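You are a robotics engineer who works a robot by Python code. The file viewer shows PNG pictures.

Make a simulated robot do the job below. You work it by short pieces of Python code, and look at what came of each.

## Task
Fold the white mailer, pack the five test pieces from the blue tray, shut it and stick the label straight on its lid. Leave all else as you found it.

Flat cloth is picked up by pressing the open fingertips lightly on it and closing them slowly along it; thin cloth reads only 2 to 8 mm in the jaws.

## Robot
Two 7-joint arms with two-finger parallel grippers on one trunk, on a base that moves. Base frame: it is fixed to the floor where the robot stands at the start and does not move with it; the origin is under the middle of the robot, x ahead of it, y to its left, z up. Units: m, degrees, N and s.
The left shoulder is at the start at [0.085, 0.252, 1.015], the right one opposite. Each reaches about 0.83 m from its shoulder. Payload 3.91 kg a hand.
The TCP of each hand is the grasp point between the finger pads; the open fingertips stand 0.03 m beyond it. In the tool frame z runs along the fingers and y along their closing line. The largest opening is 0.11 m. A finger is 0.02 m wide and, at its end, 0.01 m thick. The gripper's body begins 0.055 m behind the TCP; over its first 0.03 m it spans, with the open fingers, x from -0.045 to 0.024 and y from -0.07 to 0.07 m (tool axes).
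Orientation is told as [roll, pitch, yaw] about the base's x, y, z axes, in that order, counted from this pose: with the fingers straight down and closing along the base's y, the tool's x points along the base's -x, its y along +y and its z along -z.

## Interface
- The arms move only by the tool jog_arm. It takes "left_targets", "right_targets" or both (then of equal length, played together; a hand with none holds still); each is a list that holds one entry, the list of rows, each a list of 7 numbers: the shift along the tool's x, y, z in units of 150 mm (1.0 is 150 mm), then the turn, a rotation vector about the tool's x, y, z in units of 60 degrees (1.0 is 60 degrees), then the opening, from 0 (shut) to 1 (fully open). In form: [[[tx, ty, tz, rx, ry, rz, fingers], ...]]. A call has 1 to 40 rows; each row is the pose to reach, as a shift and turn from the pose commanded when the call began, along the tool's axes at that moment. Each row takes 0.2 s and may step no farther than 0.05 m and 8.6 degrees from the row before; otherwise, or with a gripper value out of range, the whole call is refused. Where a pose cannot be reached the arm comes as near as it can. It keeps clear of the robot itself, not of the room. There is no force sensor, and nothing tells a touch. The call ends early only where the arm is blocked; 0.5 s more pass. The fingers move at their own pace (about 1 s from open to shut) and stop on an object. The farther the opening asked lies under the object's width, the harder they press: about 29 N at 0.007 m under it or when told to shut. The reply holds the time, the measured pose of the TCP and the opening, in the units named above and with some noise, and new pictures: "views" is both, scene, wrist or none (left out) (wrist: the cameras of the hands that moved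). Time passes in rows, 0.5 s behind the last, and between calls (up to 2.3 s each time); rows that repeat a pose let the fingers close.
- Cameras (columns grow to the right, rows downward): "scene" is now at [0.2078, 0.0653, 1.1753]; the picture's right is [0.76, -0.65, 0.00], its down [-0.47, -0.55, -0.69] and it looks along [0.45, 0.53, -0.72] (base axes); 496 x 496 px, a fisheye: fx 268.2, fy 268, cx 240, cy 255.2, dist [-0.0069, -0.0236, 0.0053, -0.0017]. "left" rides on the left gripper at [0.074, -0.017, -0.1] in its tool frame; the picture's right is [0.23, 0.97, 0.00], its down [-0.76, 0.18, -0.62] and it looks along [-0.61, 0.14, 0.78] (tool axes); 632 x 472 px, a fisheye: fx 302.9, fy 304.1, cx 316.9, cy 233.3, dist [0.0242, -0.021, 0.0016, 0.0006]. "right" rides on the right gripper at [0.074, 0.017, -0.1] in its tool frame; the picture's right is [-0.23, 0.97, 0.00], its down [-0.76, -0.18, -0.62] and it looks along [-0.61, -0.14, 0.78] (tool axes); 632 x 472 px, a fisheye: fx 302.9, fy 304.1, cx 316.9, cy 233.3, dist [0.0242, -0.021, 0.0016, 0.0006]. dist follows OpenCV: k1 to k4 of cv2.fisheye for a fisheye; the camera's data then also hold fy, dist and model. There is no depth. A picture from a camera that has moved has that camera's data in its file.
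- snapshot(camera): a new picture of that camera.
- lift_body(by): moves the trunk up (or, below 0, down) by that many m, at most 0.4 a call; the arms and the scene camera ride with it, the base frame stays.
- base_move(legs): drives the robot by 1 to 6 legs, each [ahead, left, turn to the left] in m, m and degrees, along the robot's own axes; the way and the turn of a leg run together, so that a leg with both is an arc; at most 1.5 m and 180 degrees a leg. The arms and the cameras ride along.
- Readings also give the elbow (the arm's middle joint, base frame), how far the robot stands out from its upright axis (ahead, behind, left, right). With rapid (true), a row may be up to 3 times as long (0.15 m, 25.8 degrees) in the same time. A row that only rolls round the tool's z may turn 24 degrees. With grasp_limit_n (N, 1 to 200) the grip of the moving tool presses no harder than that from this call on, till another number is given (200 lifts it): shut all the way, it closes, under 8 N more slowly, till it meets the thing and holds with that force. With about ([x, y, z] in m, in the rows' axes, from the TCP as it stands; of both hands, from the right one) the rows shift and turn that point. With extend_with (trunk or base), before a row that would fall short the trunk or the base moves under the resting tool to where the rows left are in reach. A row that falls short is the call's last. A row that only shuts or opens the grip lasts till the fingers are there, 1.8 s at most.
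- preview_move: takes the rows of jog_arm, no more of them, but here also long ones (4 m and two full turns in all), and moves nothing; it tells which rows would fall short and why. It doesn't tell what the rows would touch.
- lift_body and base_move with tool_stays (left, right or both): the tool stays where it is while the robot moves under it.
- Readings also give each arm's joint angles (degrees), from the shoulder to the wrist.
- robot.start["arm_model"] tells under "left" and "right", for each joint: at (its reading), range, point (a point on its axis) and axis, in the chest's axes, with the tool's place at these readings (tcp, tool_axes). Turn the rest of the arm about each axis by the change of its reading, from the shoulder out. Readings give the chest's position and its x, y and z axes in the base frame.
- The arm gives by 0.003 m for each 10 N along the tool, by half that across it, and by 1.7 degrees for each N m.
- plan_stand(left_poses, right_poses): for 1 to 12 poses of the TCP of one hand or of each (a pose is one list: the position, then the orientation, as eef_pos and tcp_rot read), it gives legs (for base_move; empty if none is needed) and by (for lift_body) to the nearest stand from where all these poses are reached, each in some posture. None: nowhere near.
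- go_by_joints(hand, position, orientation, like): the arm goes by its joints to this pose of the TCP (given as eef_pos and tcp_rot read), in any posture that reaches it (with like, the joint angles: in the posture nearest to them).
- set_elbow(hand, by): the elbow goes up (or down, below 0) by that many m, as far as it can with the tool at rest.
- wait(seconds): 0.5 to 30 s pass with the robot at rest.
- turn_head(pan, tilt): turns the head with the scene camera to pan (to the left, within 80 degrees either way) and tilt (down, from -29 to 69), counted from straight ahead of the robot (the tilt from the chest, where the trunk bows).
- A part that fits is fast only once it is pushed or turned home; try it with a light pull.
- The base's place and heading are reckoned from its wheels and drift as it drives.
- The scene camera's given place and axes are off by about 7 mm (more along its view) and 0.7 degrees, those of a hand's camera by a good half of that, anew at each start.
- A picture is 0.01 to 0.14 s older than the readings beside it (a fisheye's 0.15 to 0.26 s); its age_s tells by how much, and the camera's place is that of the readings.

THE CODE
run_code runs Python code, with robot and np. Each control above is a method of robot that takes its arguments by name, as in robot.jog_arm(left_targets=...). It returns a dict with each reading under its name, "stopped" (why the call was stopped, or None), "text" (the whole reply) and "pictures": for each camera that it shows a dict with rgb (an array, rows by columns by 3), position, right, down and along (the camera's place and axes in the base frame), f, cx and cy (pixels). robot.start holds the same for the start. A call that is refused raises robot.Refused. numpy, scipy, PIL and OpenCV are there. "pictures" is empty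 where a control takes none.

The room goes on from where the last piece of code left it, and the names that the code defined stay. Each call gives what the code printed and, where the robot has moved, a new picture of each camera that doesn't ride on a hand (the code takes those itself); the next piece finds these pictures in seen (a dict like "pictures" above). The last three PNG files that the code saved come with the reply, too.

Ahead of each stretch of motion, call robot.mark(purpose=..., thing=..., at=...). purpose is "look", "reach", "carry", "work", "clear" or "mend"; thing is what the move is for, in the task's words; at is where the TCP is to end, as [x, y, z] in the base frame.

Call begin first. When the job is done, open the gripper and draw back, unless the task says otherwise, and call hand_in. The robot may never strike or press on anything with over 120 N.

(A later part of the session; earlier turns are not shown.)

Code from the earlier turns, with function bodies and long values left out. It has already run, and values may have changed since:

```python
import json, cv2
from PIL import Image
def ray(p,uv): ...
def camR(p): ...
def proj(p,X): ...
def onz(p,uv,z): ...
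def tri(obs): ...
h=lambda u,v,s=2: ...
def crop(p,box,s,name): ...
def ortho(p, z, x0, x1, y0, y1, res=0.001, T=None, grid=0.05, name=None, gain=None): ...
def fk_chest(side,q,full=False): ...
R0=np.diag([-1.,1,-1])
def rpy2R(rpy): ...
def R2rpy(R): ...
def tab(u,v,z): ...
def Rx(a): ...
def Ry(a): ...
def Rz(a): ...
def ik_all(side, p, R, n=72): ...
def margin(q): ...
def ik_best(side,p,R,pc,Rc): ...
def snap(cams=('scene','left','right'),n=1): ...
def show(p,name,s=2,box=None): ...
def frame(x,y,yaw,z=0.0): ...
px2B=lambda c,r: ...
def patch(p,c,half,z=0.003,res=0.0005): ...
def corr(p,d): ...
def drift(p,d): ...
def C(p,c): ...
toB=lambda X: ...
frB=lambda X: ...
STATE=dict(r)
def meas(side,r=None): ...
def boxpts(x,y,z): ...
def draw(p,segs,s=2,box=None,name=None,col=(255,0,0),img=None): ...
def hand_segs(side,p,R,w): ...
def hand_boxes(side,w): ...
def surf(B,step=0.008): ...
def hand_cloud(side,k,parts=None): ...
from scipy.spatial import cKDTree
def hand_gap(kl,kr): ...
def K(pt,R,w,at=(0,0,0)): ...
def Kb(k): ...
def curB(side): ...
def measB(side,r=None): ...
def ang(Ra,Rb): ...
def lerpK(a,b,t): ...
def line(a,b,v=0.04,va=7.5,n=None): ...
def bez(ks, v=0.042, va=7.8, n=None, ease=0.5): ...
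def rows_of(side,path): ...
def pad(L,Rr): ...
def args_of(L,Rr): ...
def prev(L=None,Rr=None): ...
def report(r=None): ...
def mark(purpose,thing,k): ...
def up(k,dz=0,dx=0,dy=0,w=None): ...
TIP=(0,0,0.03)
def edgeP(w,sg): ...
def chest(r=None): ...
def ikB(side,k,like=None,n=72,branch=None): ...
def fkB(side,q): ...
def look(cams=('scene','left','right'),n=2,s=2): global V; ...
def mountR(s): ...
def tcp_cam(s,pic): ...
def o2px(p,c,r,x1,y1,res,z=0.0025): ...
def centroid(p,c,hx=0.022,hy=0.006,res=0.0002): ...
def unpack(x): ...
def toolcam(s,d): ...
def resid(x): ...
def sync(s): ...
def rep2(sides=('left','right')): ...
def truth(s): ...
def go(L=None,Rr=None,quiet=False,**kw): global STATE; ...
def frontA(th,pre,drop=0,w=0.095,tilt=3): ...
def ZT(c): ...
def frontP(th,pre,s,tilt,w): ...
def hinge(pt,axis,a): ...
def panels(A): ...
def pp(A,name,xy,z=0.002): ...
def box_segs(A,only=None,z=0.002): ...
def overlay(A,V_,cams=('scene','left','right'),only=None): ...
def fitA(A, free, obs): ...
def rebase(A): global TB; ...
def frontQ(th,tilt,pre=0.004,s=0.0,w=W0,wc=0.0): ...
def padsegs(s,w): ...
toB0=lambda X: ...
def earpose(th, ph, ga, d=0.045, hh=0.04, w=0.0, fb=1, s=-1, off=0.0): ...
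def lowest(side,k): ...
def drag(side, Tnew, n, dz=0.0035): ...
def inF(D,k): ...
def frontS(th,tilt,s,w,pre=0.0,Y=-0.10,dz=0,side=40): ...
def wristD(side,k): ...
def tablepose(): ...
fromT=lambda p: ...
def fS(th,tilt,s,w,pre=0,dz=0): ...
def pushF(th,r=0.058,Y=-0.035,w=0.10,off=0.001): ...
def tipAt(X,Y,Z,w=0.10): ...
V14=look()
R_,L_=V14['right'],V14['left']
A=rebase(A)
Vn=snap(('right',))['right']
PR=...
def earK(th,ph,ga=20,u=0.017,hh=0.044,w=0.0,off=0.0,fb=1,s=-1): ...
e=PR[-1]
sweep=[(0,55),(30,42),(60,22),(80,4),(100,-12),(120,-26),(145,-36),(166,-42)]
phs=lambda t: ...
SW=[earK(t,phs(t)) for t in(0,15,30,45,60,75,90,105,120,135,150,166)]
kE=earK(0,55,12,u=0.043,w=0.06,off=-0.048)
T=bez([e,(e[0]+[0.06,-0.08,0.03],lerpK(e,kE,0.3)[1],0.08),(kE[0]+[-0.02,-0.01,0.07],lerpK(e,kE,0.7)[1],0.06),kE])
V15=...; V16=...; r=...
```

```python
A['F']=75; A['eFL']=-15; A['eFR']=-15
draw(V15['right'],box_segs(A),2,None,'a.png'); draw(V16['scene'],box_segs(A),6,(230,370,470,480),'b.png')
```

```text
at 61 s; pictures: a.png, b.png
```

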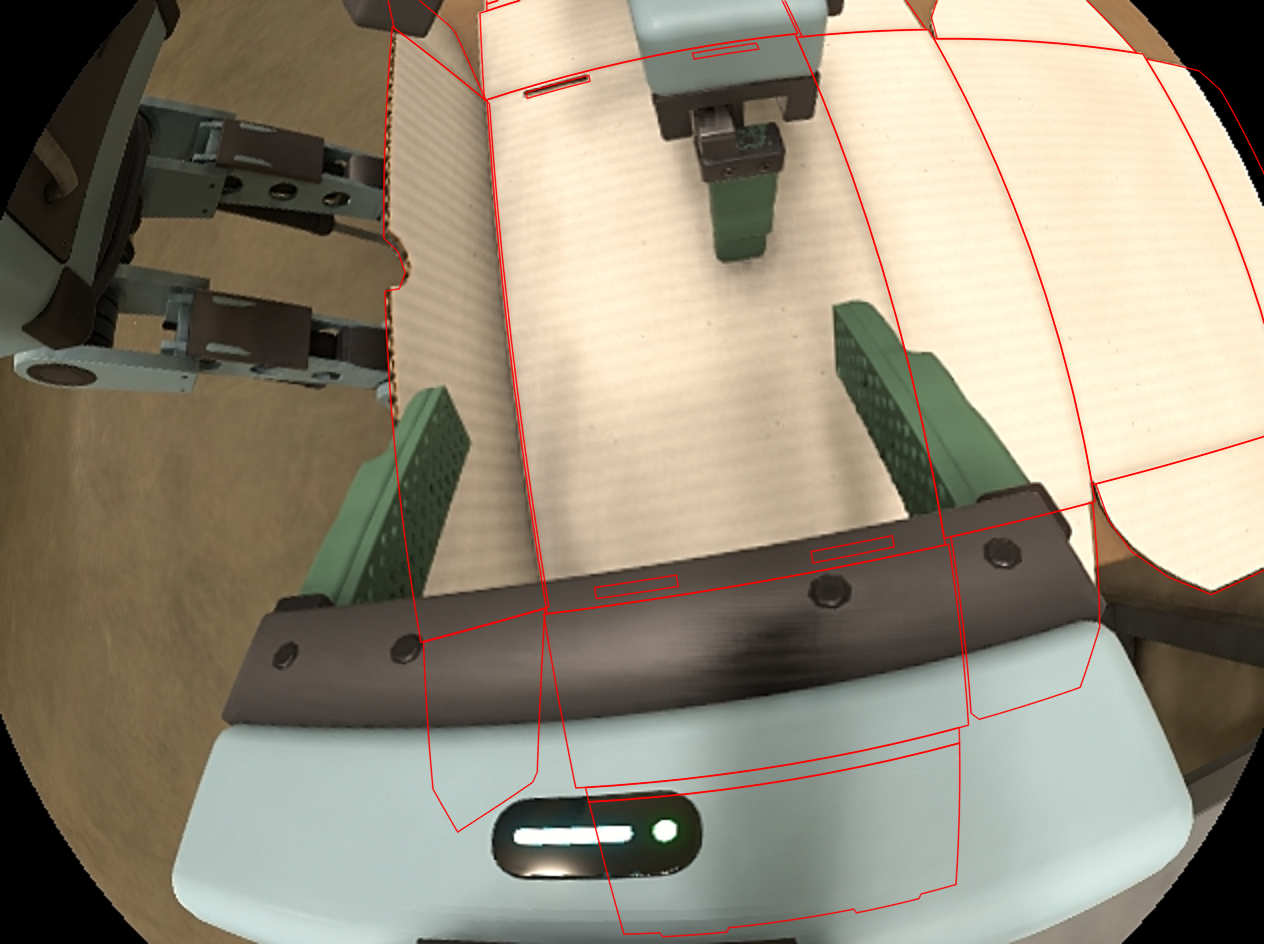

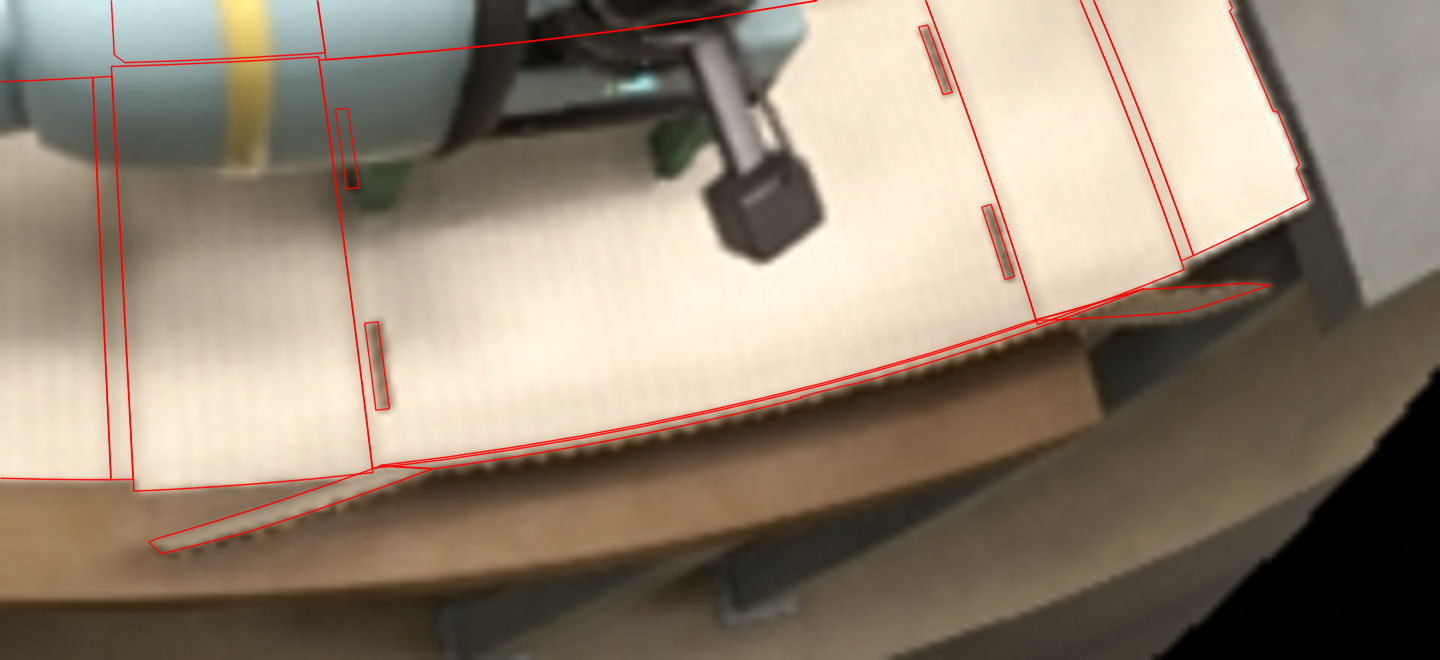

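```python
sync('right')
PR=[earK(0,55,g,u=u,off=o,w=w) for g,u,o,w in[(13,.034,-.041,.06),(14,.027,-.034,.06),(16,.025,-.025,.048),(18,.025,-.014,.03),(20,.022,-.005,.014),(20,.018,0,.004),(20,.017,0,0.0)]]
PR+=[earK(t,phs(t)) for t in(3,9,16,23,30,37,44,50,55)]
prev(None,PR)
mark("work","white mailer's back wall",PR[-1])
r=go(None,PR); V17=look(); A['B']=55; A['eBR']=phs(55); overlay(A,V17)
```

```text
rows 16 min hand gap 0.132 at 6
every row is in reach
t 64.9 q L [88.6, -16.3, -80.3, 66.9, 59.2, -94.7, 80.5] R [88.8, 67.1, -89.2, 71.1, -25.8, 68.0, -70.3]
left true [0.0235 0.0611 0.0315] true-cmd mm [ 2.1 -1.3  9.5] rot [ 0.05 -0.04 -0.09] w 0.0995
right true [ 0.091  -0.1667  0.0487] true-cmd mm [ 0.1 -0.8  0.6] rot [ 1.02  0.37 -0.9 ] w 0.0047
at 65 s; pictures: scene, scene.png, left.png, right.png
```

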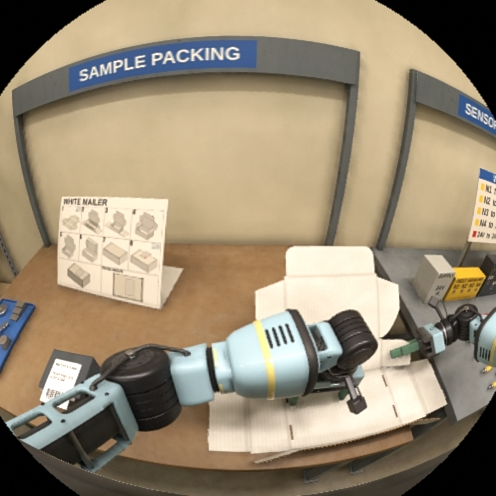

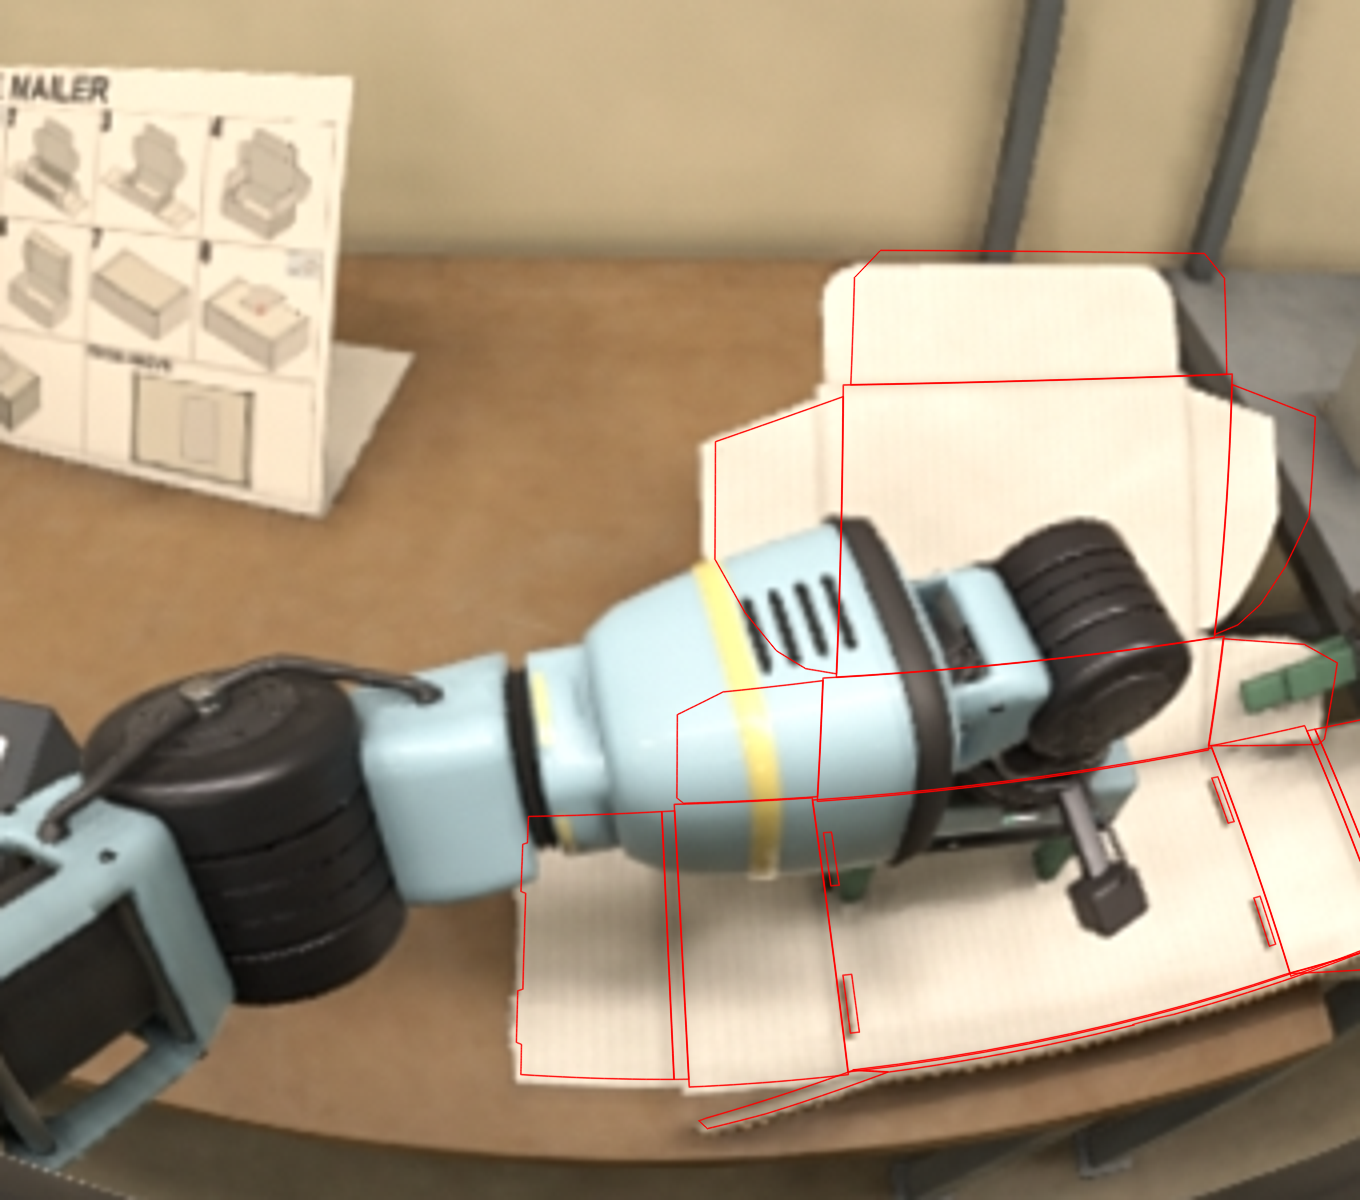

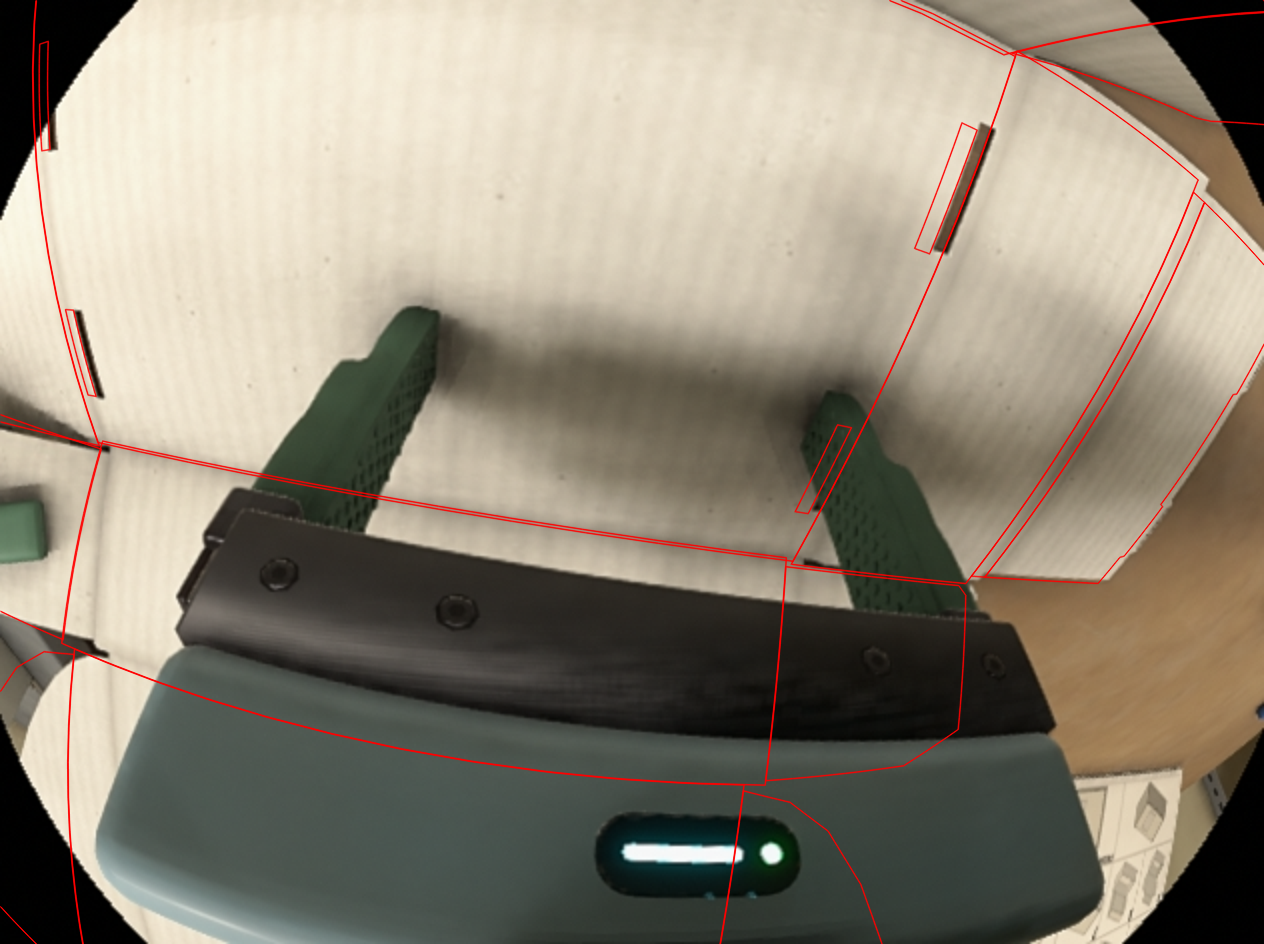

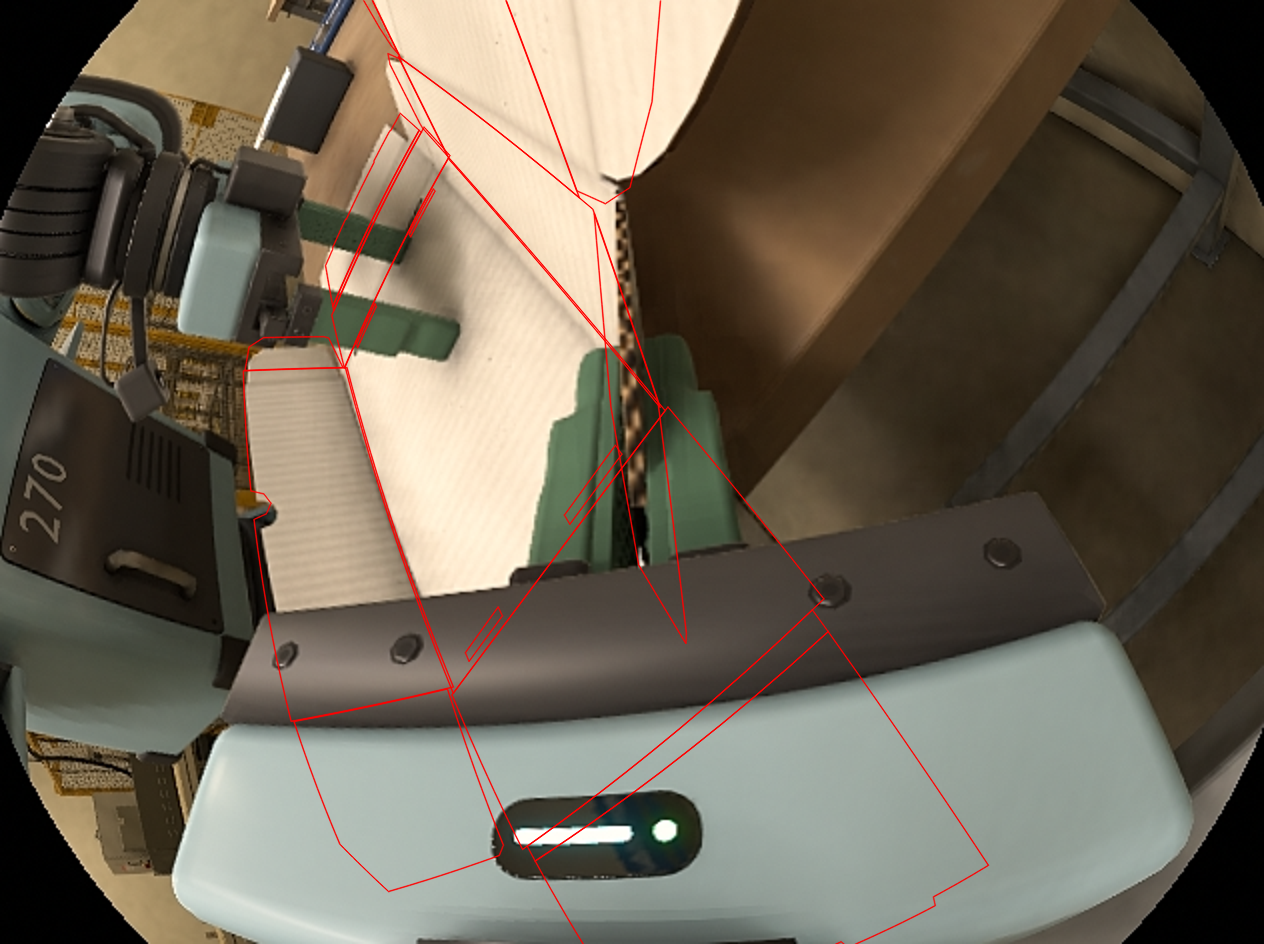

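```python
R_,L_,S_=V17['right'],V17['left'],V17['scene']
hs=lambda u,v:(80+(u+0.5)/4-0.5,180+(v+0.5)/4-0.5)
A['B']=45
A=fitA(A,['x','y','yaw','B','lid'],[(L_,'base',(-.0433,.1222),h(964,189)),(L_,'base',(.0433,-.1222),h(89,354)),(L_,'base',(.0835,-.126),h(108,449)),(L_,'base',(.0835,.126),h(805,563)),(L_,'B',(.158,-.118),h(107,654)),
   (R_,'B',(.158,-.118),h(604,178)),(S_,'dR',(.287,-.184),hs(1274,418)),(S_,'dL',(.287,.184),hs(699,444))])
A=rebase(A); tablepose()
k=curB('right'); t=np.radians(A['B']); v=k[0]-np.array([0.0815,-0.1253,0.001])
ew=np.array([np.cos(t),0,np.sin(t)]); nw=np.array([-np.sin(t),0,np.cos(t)]); print('h,lat,n',v@ew,-v[1],v@nw,'width',STATE['right_width'])
t=np.radians(55); ew=np.array([np.cos(t),0,np.sin(t)]); nw=np.array([-np.sin(t),0,np.cos(t)]); print('for 55:',v@ew,-v[1],v@nw,np.hypot(v[1],v@nw),np.degrees(np.arctan2(v@nw,-v[1])),phs(55))
```

```text
{'x': -0.0017, 'y': 0.0054, 'yaw': 0.2118, 'B': 46.722, 'lid': -3.6964} res [ 1.1 -0.3  0.1 -1.1  1.8 -1.2 -1.2 -0.7 -3.1 -0.7  0.2 -3.1 -0.  -0.1 -0.5 -0.7]
box in table frame [-0.0683 -0.2275] 1.91
h,lat,n 0.041504029702413806 0.04641833944376486 0.024608878204412946 width 0.0047
for 55: 0.044614698418643545 0.04641833944376486 0.0183768891010411 0.04992366462659307 21.598472369102666 25.333333333333336
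at 65 s; pictures: none, as the robot has not moved
```

```python
def eK(t,ph=None,w=0.0): return earK(t,phs(t) if ph is None else ph,u=0.022,hh=0.044-0.0015*np.clip((t-76)/14,0,1),w=w)
ths=[61,68,75,82,89,94,97,100,103,107,113,119,126,133,140,147,154,160,163,163]
back=[156,149,142,135,128,121,114,108,102,96,90,85,80,76,74,74]
PR=[eK(t) for t in ths+back]
c=curB('left'); hp=K([0.0,0.06,-0.008],R0,0.1,TIP); aw=K([0.0,0.29,0.022],R0,0.1,TIP)
PL=[c]*4+[up(c,0.006),up(c,0.024,-0.008,0.018)]+[K([x,y,0.022],R0,0.1,TIP) for x,y in[(0.005,0.118),(0.0,0.165),(0,0.212),(0,0.255),(0,0.285)]]+[aw]*16
PL+=[K([0,y,0.022],R0,0.1,TIP) for y in(0.27,0.23,0.185,0.14,0.098)]+[K([0,0.068,0.016],R0,0.1,TIP),K([0,0.06,0.004],R0,0.1,TIP),hp,hp]
print(len(PL),len(PR))
def panel_cloud(A,names,step=0.008):
    out=[]
    for n,(T,pts) in panels(A).items():
        if n not in names: continue
        pts=np.array(pts,np.float32); lo,hi=pts.min(0),pts.max(0)
        G=[(x,y) for x in np.arange(lo[0],hi[0],step) for y in np.arange(lo[1],hi[1],step) if cv2.pointPolygonTest(pts*1000,(float(x*1000),float(y*1000)),False)>=0]
        for i in range(len(pts)):
            a,b=pts[i],pts[(i+1)%len(pts)]; G+=list(np.linspace(a,b,int(np.linalg.norm(b-a)/0.003)+2))
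        G=np.array(G); out.append(np.c_[G,np.full(len(G),0.001)]@T[:3,:3].T+T[:3,3])
    return np.vstack(out)
def gap_to(side,k,A,names,parts=None): return float(cKDTree(panel_cloud(A,names)).query(hand_cloud(side,k,parts))[0].min())
print([round(gap_to('left',kl,dict(A,B=t,lid=0),['B','lid','tuck','dL','eBL','F','eFL']),3) for kl,t in zip(PL,ths+back)])
prev(PL,PR)
```

```text
36 36
[0.047, 0.039, 0.031, 0.022, 0.013, 0.003, 0.002, 0.001, 0.001, 0.003, 0.031, 0.036, 0.036, 0.036, 0.035, 0.034, 0.033, 0.032, 0.032, 0.032, 0.033, 0.034, 0.034, 0.036, 0.036, 0.036, 0.036, 0.016, 0.003, 0.015, 0.037, 0.046, 0.053, 0.05, 0.039, 0.039]
rows 36 min hand gap 0.130 at 0
every row is in reach
at 65 s; pictures: scene
```

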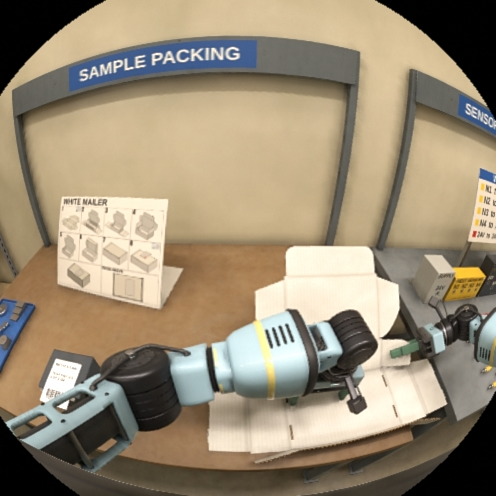

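```python
aw=K([-0.02,0.29,0.022],R0,0.1,TIP)
PL=[c]*4+[up(c,0.006),up(c,0.024,-0.02,0.018)]+[K([x,y,0.022],R0,0.1,TIP) for x,y in[(-0.015,0.118),(-0.02,0.165),(-0.02,0.212),(-0.02,0.255),(-0.02,0.285)]]+[aw]*17
PL+=[K([x,y,0.022],R0,0.1,TIP) for x,y in((-0.02,0.27),(-0.018,0.225),(-0.012,0.178),(-0.006,0.132),(0,0.09))]+[K([0,0.064,0.012],R0,0.1,TIP),K([0,0.06,0.0],R0,0.1,TIP),hp]
back=[156,149,142,135,128,121,114,108,102,96,90,85,81,78,76,75]
PR=[eK(t) for t in ths+back]+[eK(75,w=0.015),eK(75,w=0.04)]
print([round(gap_to('left',kl,dict(A,B=t,lid=0),['B','lid','tuck','dL','eBL','F','eFL']),3) for kl,t in zip(PL,ths+back)])
mark("work","white mailer's back wall",eK(163))
r=go(PL,PR); V18=look(); A['B']=73; A['lid']=0; A['eBR']=0; A['eBL']=-12; overlay(A,V18)
```

```text
[0.047, 0.039, 0.031, 0.022, 0.013, 0.014, 0.017, 0.012, 0.01, 0.014, 0.031, 0.036, 0.036, 0.036, 0.036, 0.041, 0.043, 0.046, 0.045, 0.045, 0.044, 0.042, 0.037, 0.036, 0.036, 0.036, 0.036, 0.038, 0.031, 0.034, 0.049, 0.052, 0.053, 0.056, 0.047, 0.039]
Traceback (most recent call last):
  File "code52", line 9, in <module>
    r=go(PL,PR); V18=look(); A['B']=73; A['lid']=0; A['eBR']=0; A['eBL']=-12; overlay(A,V18)
  File "code23", line 9, in go
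    r=robot.jog_arm(**args_of(L,Rr),**kw); STATE=dict(r)
Refused: row 2 steps farther than a row can; nothing moved
at 65 s; pictures: scene
```

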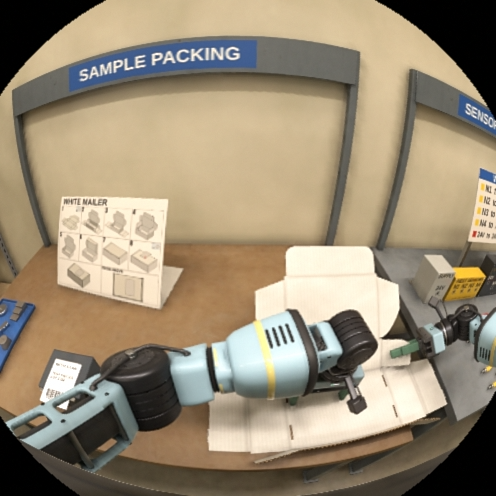

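```python
def check(side,path):
    p=curB(side); bad=[]
    for i,k in enumerate(path):
        d,a=np.linalg.norm(k[0]-p[0]),ang(k[1],p[1])
        if d>0.0498 or a>8.55: bad.append((i,round(d,4),round(a,1)))
        p=k
    return bad
def spaced(f,t0,t1,va=8.3,v=0.045,nmin=1):
    ts=np.linspace(t0,t1,201); D=[f(t) for t in ts]
    c=np.r_[0,np.cumsum([max(ang(D[i][1],D[i+1][1])/va,np.linalg.norm(D[i][0]-D[i+1][0])/v,1e-9) for i in range(200)])]
    n=max(nmin,int(np.ceil(c[-1]))); return list(np.interp(np.arange(1,n+1)/n*c[-1],c,ts))
t1=spaced(eK,56,89); t2=[94,97,100,103,107]; t3=spaced(eK,107,163)+[163]
t4=spaced(eK,163,102); t5=[96,90,85,81,78,76,75]
ths=t1+t2+t3+t4+t5; PR=[eK(t) for t in ths]+[eK(75,w=0.015),eK(75,w=0.04)]
PL=[c]*(len(t1)-1)+[up(c,0.006),up(c,0.024,-0.02,0.018)]+[K([x,y,0.022],R0,0.1,TIP) for x,y in[(-0.015,0.118),(-0.02,0.165),(-0.02,0.212),(-0.02,0.255),(-0.02,0.285)]]
PL+=[aw]*(len(t1+t2+t3+t4)-1-len(PL))
PL+=[K([x,y,0.022],R0,0.1,TIP) for x,y in((-0.02,0.27),(-0.018,0.225),(-0.012,0.178),(-0.006,0.132),(0,0.09))]+[K([0,0.064,0.012],R0,0.1,TIP),K([0,0.06,0.0],R0,0.1,TIP),hp]
print(len(PL),len(PR),check('left',PL),check('right',PR))
print([round(gap_to('left',kl,dict(A,B=t,lid=0),['B','lid','tuck','dL','eBL','F','eFL']),3) for kl,t in zip(PL,ths)])
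mark("work","white mailer's back wall",eK(163))
if len(PR)<=40:
    r=go(PL,PR); V18=look(); A['B']=73; A['lid']=0; A['eBR']=0; A['eBL']=-12; overlay(A,V18)
```

```text
36 38 [] []
[0.046, 0.04, 0.034, 0.027, 0.02, 0.013, 0.014, 0.017, 0.012, 0.01, 0.014, 0.031, 0.036, 0.036, 0.036, 0.036, 0.041, 0.044, 0.045, 0.045, 0.044, 0.041, 0.036, 0.036, 0.036, 0.036, 0.036, 0.038, 0.031, 0.034, 0.049, 0.052, 0.053, 0.056, 0.047, 0.039]
t 73.8 q L [88.9, -15.0, -83.9, 72.3, 61.5, -94.0, 87.6] R [74.3, 60.2, -68.0, 59.1, -30.7, 84.5, -95.8]
left true [0.0007 0.057  0.0318] true-cmd mm [ 0.7 -3.   9.8] rot [-0.01 -0.26  0.19] w 0.0995
right true [ 0.0858 -0.1761  0.046 ] true-cmd mm [ 0.1 -1.3  0.5] rot [-0.23 -0.    0.17] w 0.0398
at 74 s; pictures: scene, scene.png, left.png, right.png
```

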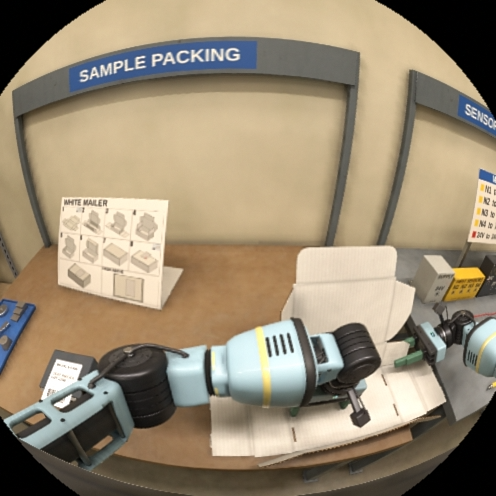

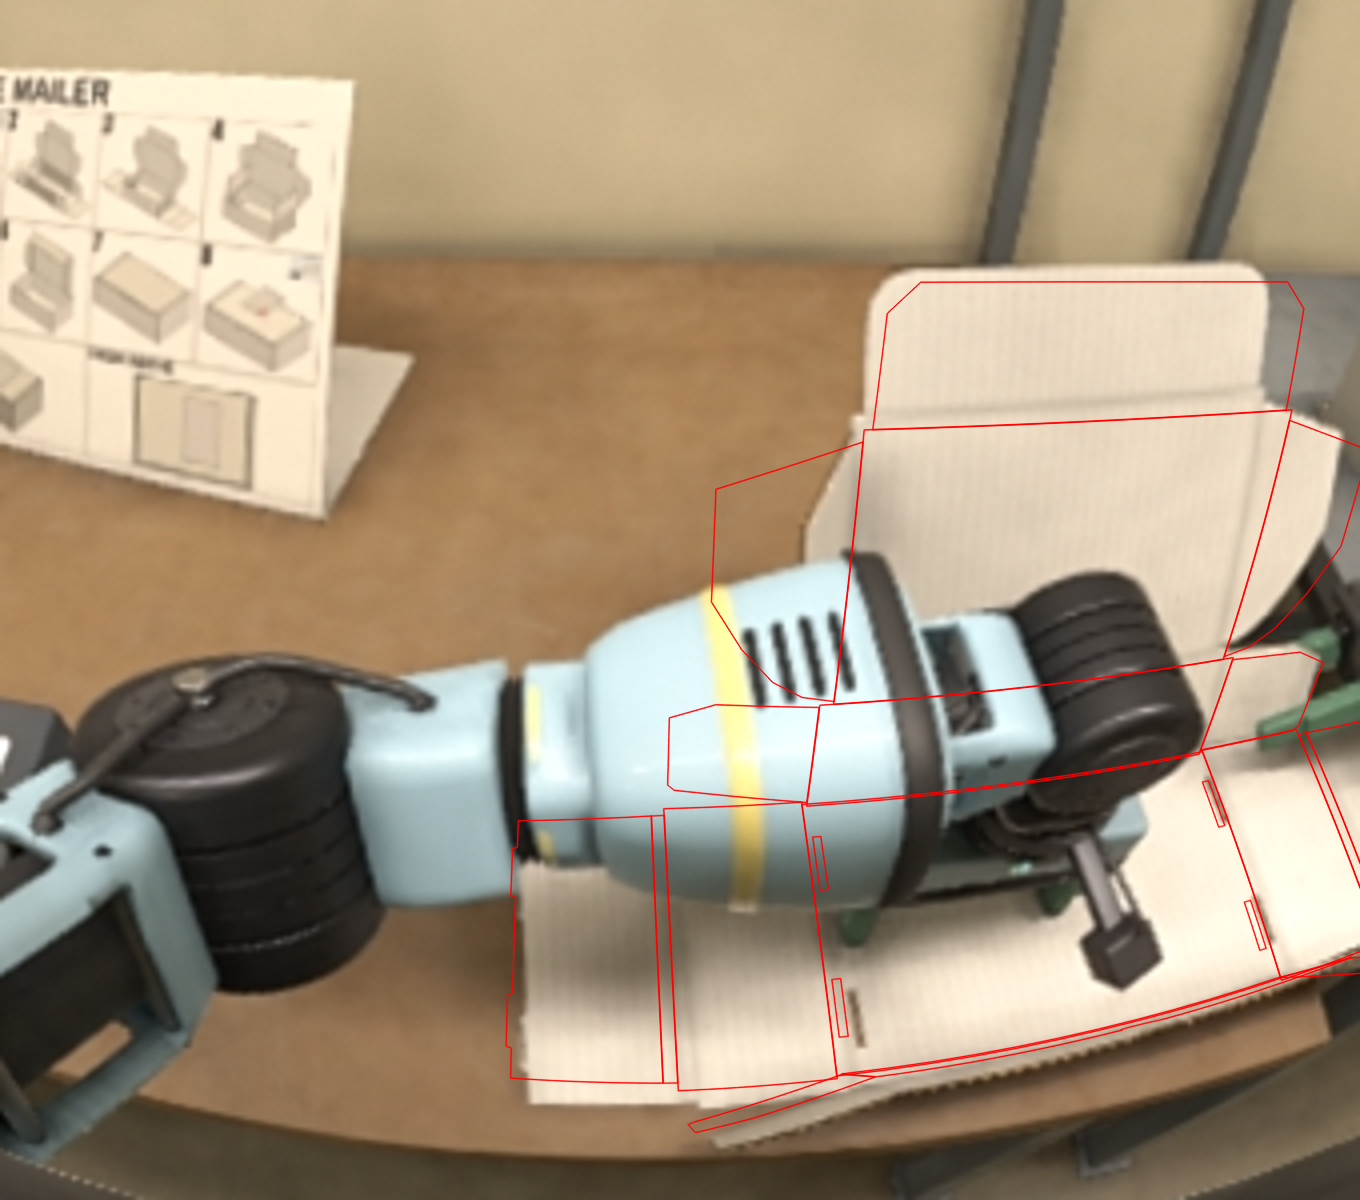

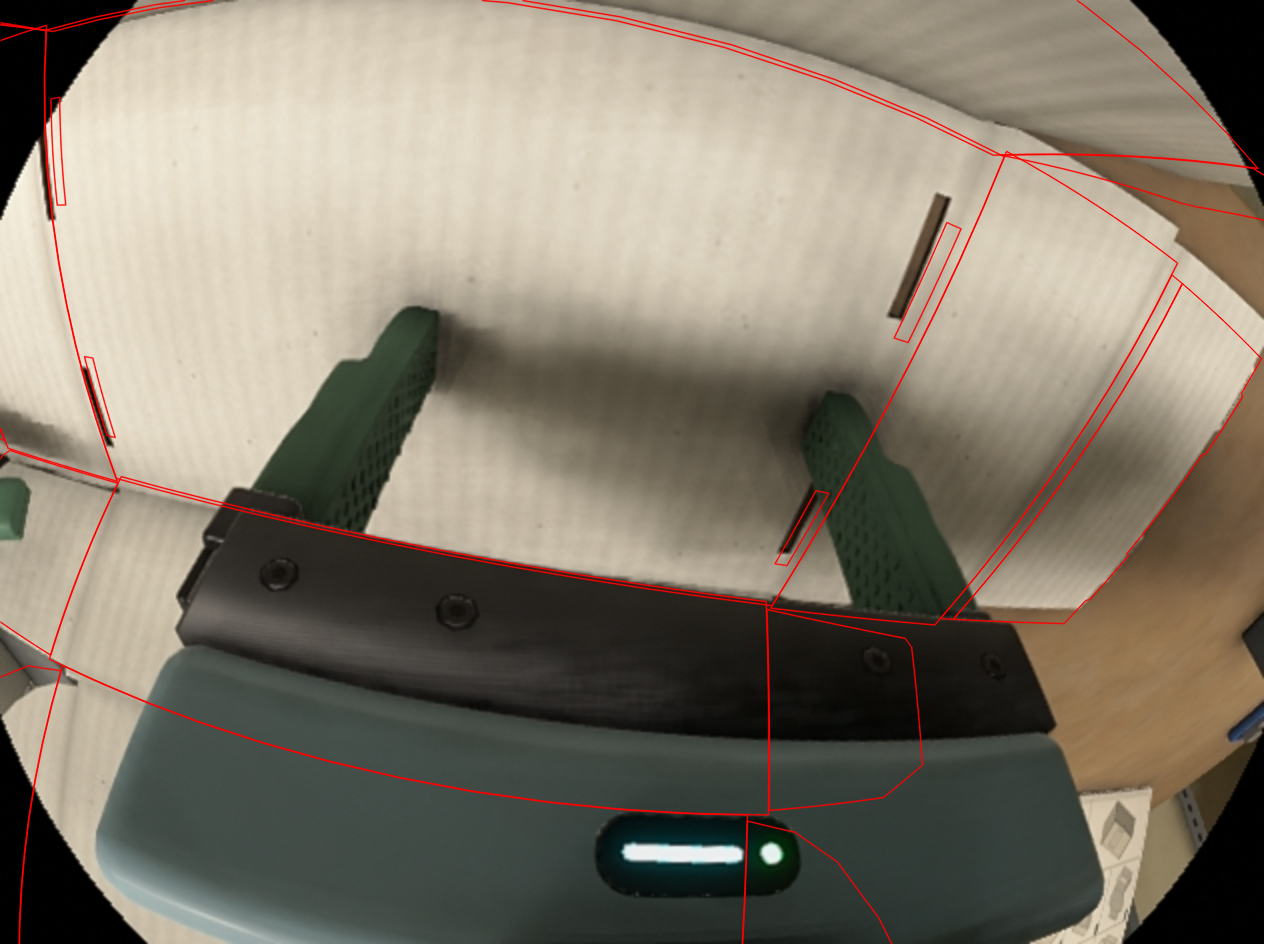

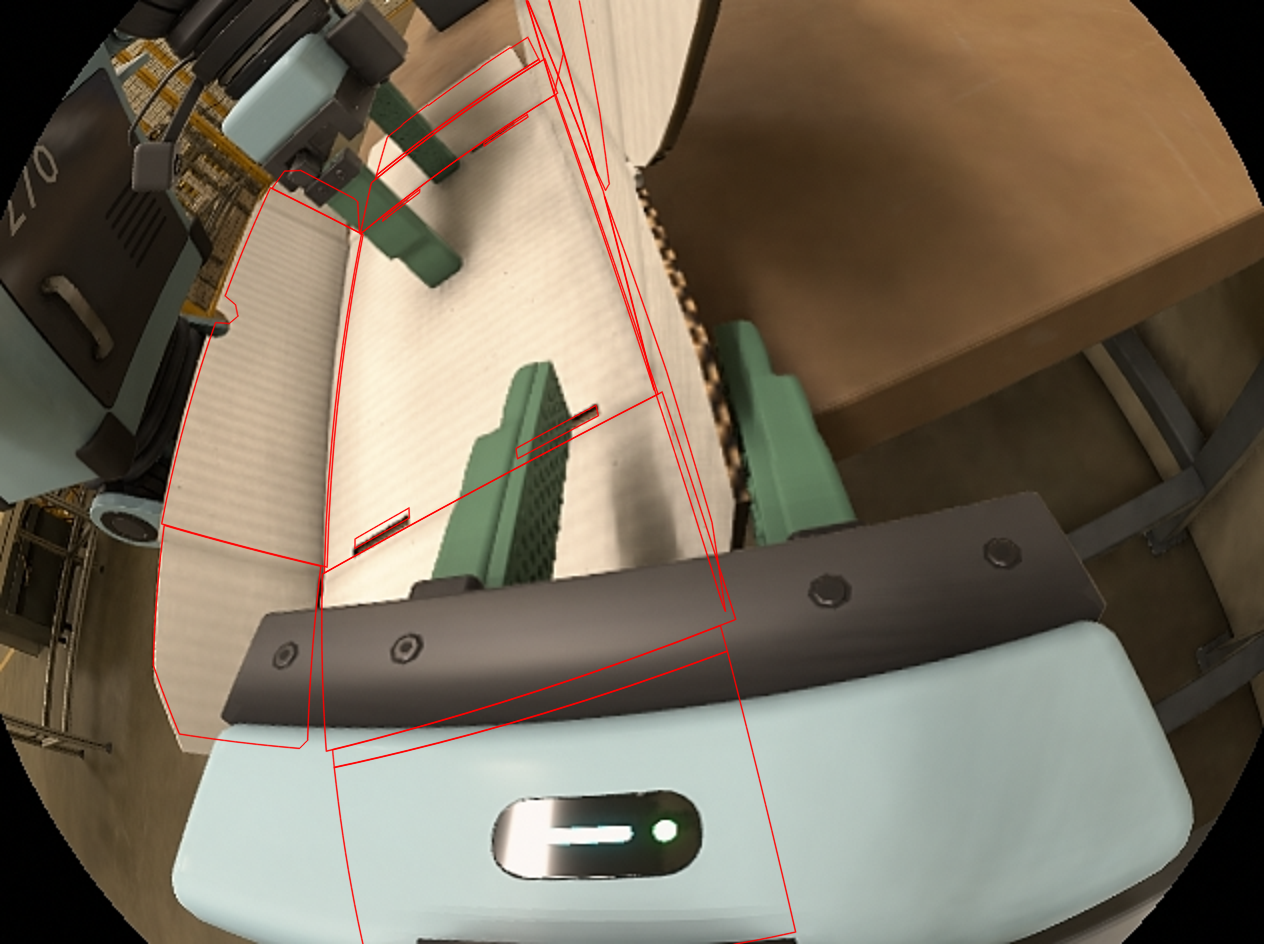

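```python
R_,L_,S_=V18['right'],V18['left'],V18['scene']
A['B']=66
A=fitA(A,['x','y','yaw','B','lid'],[(L_,'base',(-.0433,.1222),h(919,256)),(L_,'base',(.0433,-.1222),h(97,406)),(L_,'base',(.0835,-.126),h(119,490)),(L_,'base',(.06,.1222),h(784,552)),(L_,'B',(.158,-.118),h(76,683)),
   (R_,'B',(.158,-.118),h(627,160)),(R_,'base',(-.0433,-.1222),h(381,536)),(R_,'base',(.06,-.1222),h(597,410)),(S_,'dR',(.287,-.184),hs(1341,433)),(S_,'lid',(.315,.114),hs(864,416))])
A=rebase(A); tablepose()
S4=snap(('scene',),4)['scene']; S4=C(S4,'scene')
ims=[draw(S4,box_segs(dict(A,dL=d),['dL','lid']),5,(265,235,345,345)) for d in(-60,50)]
Image.fromarray(np.hstack(ims+[draw(S4,[],5,(265,235,345,345))])).save('a.png')
overlay(A,V18,('left','right'))
```

```text
{'x': -0.0019, 'y': -0.0032, 'yaw': 1.9895, 'B': 68.2665, 'lid': -1.11} res [ 1.1  0.3  0.3 -1.7  1.4 -1.4  0.1 -0.4 -0.8 -3.5  0.9  0.3  1.7  0.2  3.  -0.3  0.3 -0.3 -1.5  0.9]
box in table frame [-0.0702 -0.2308] 3.9
at 74 s; pictures: a.png, left.png, right.png
```

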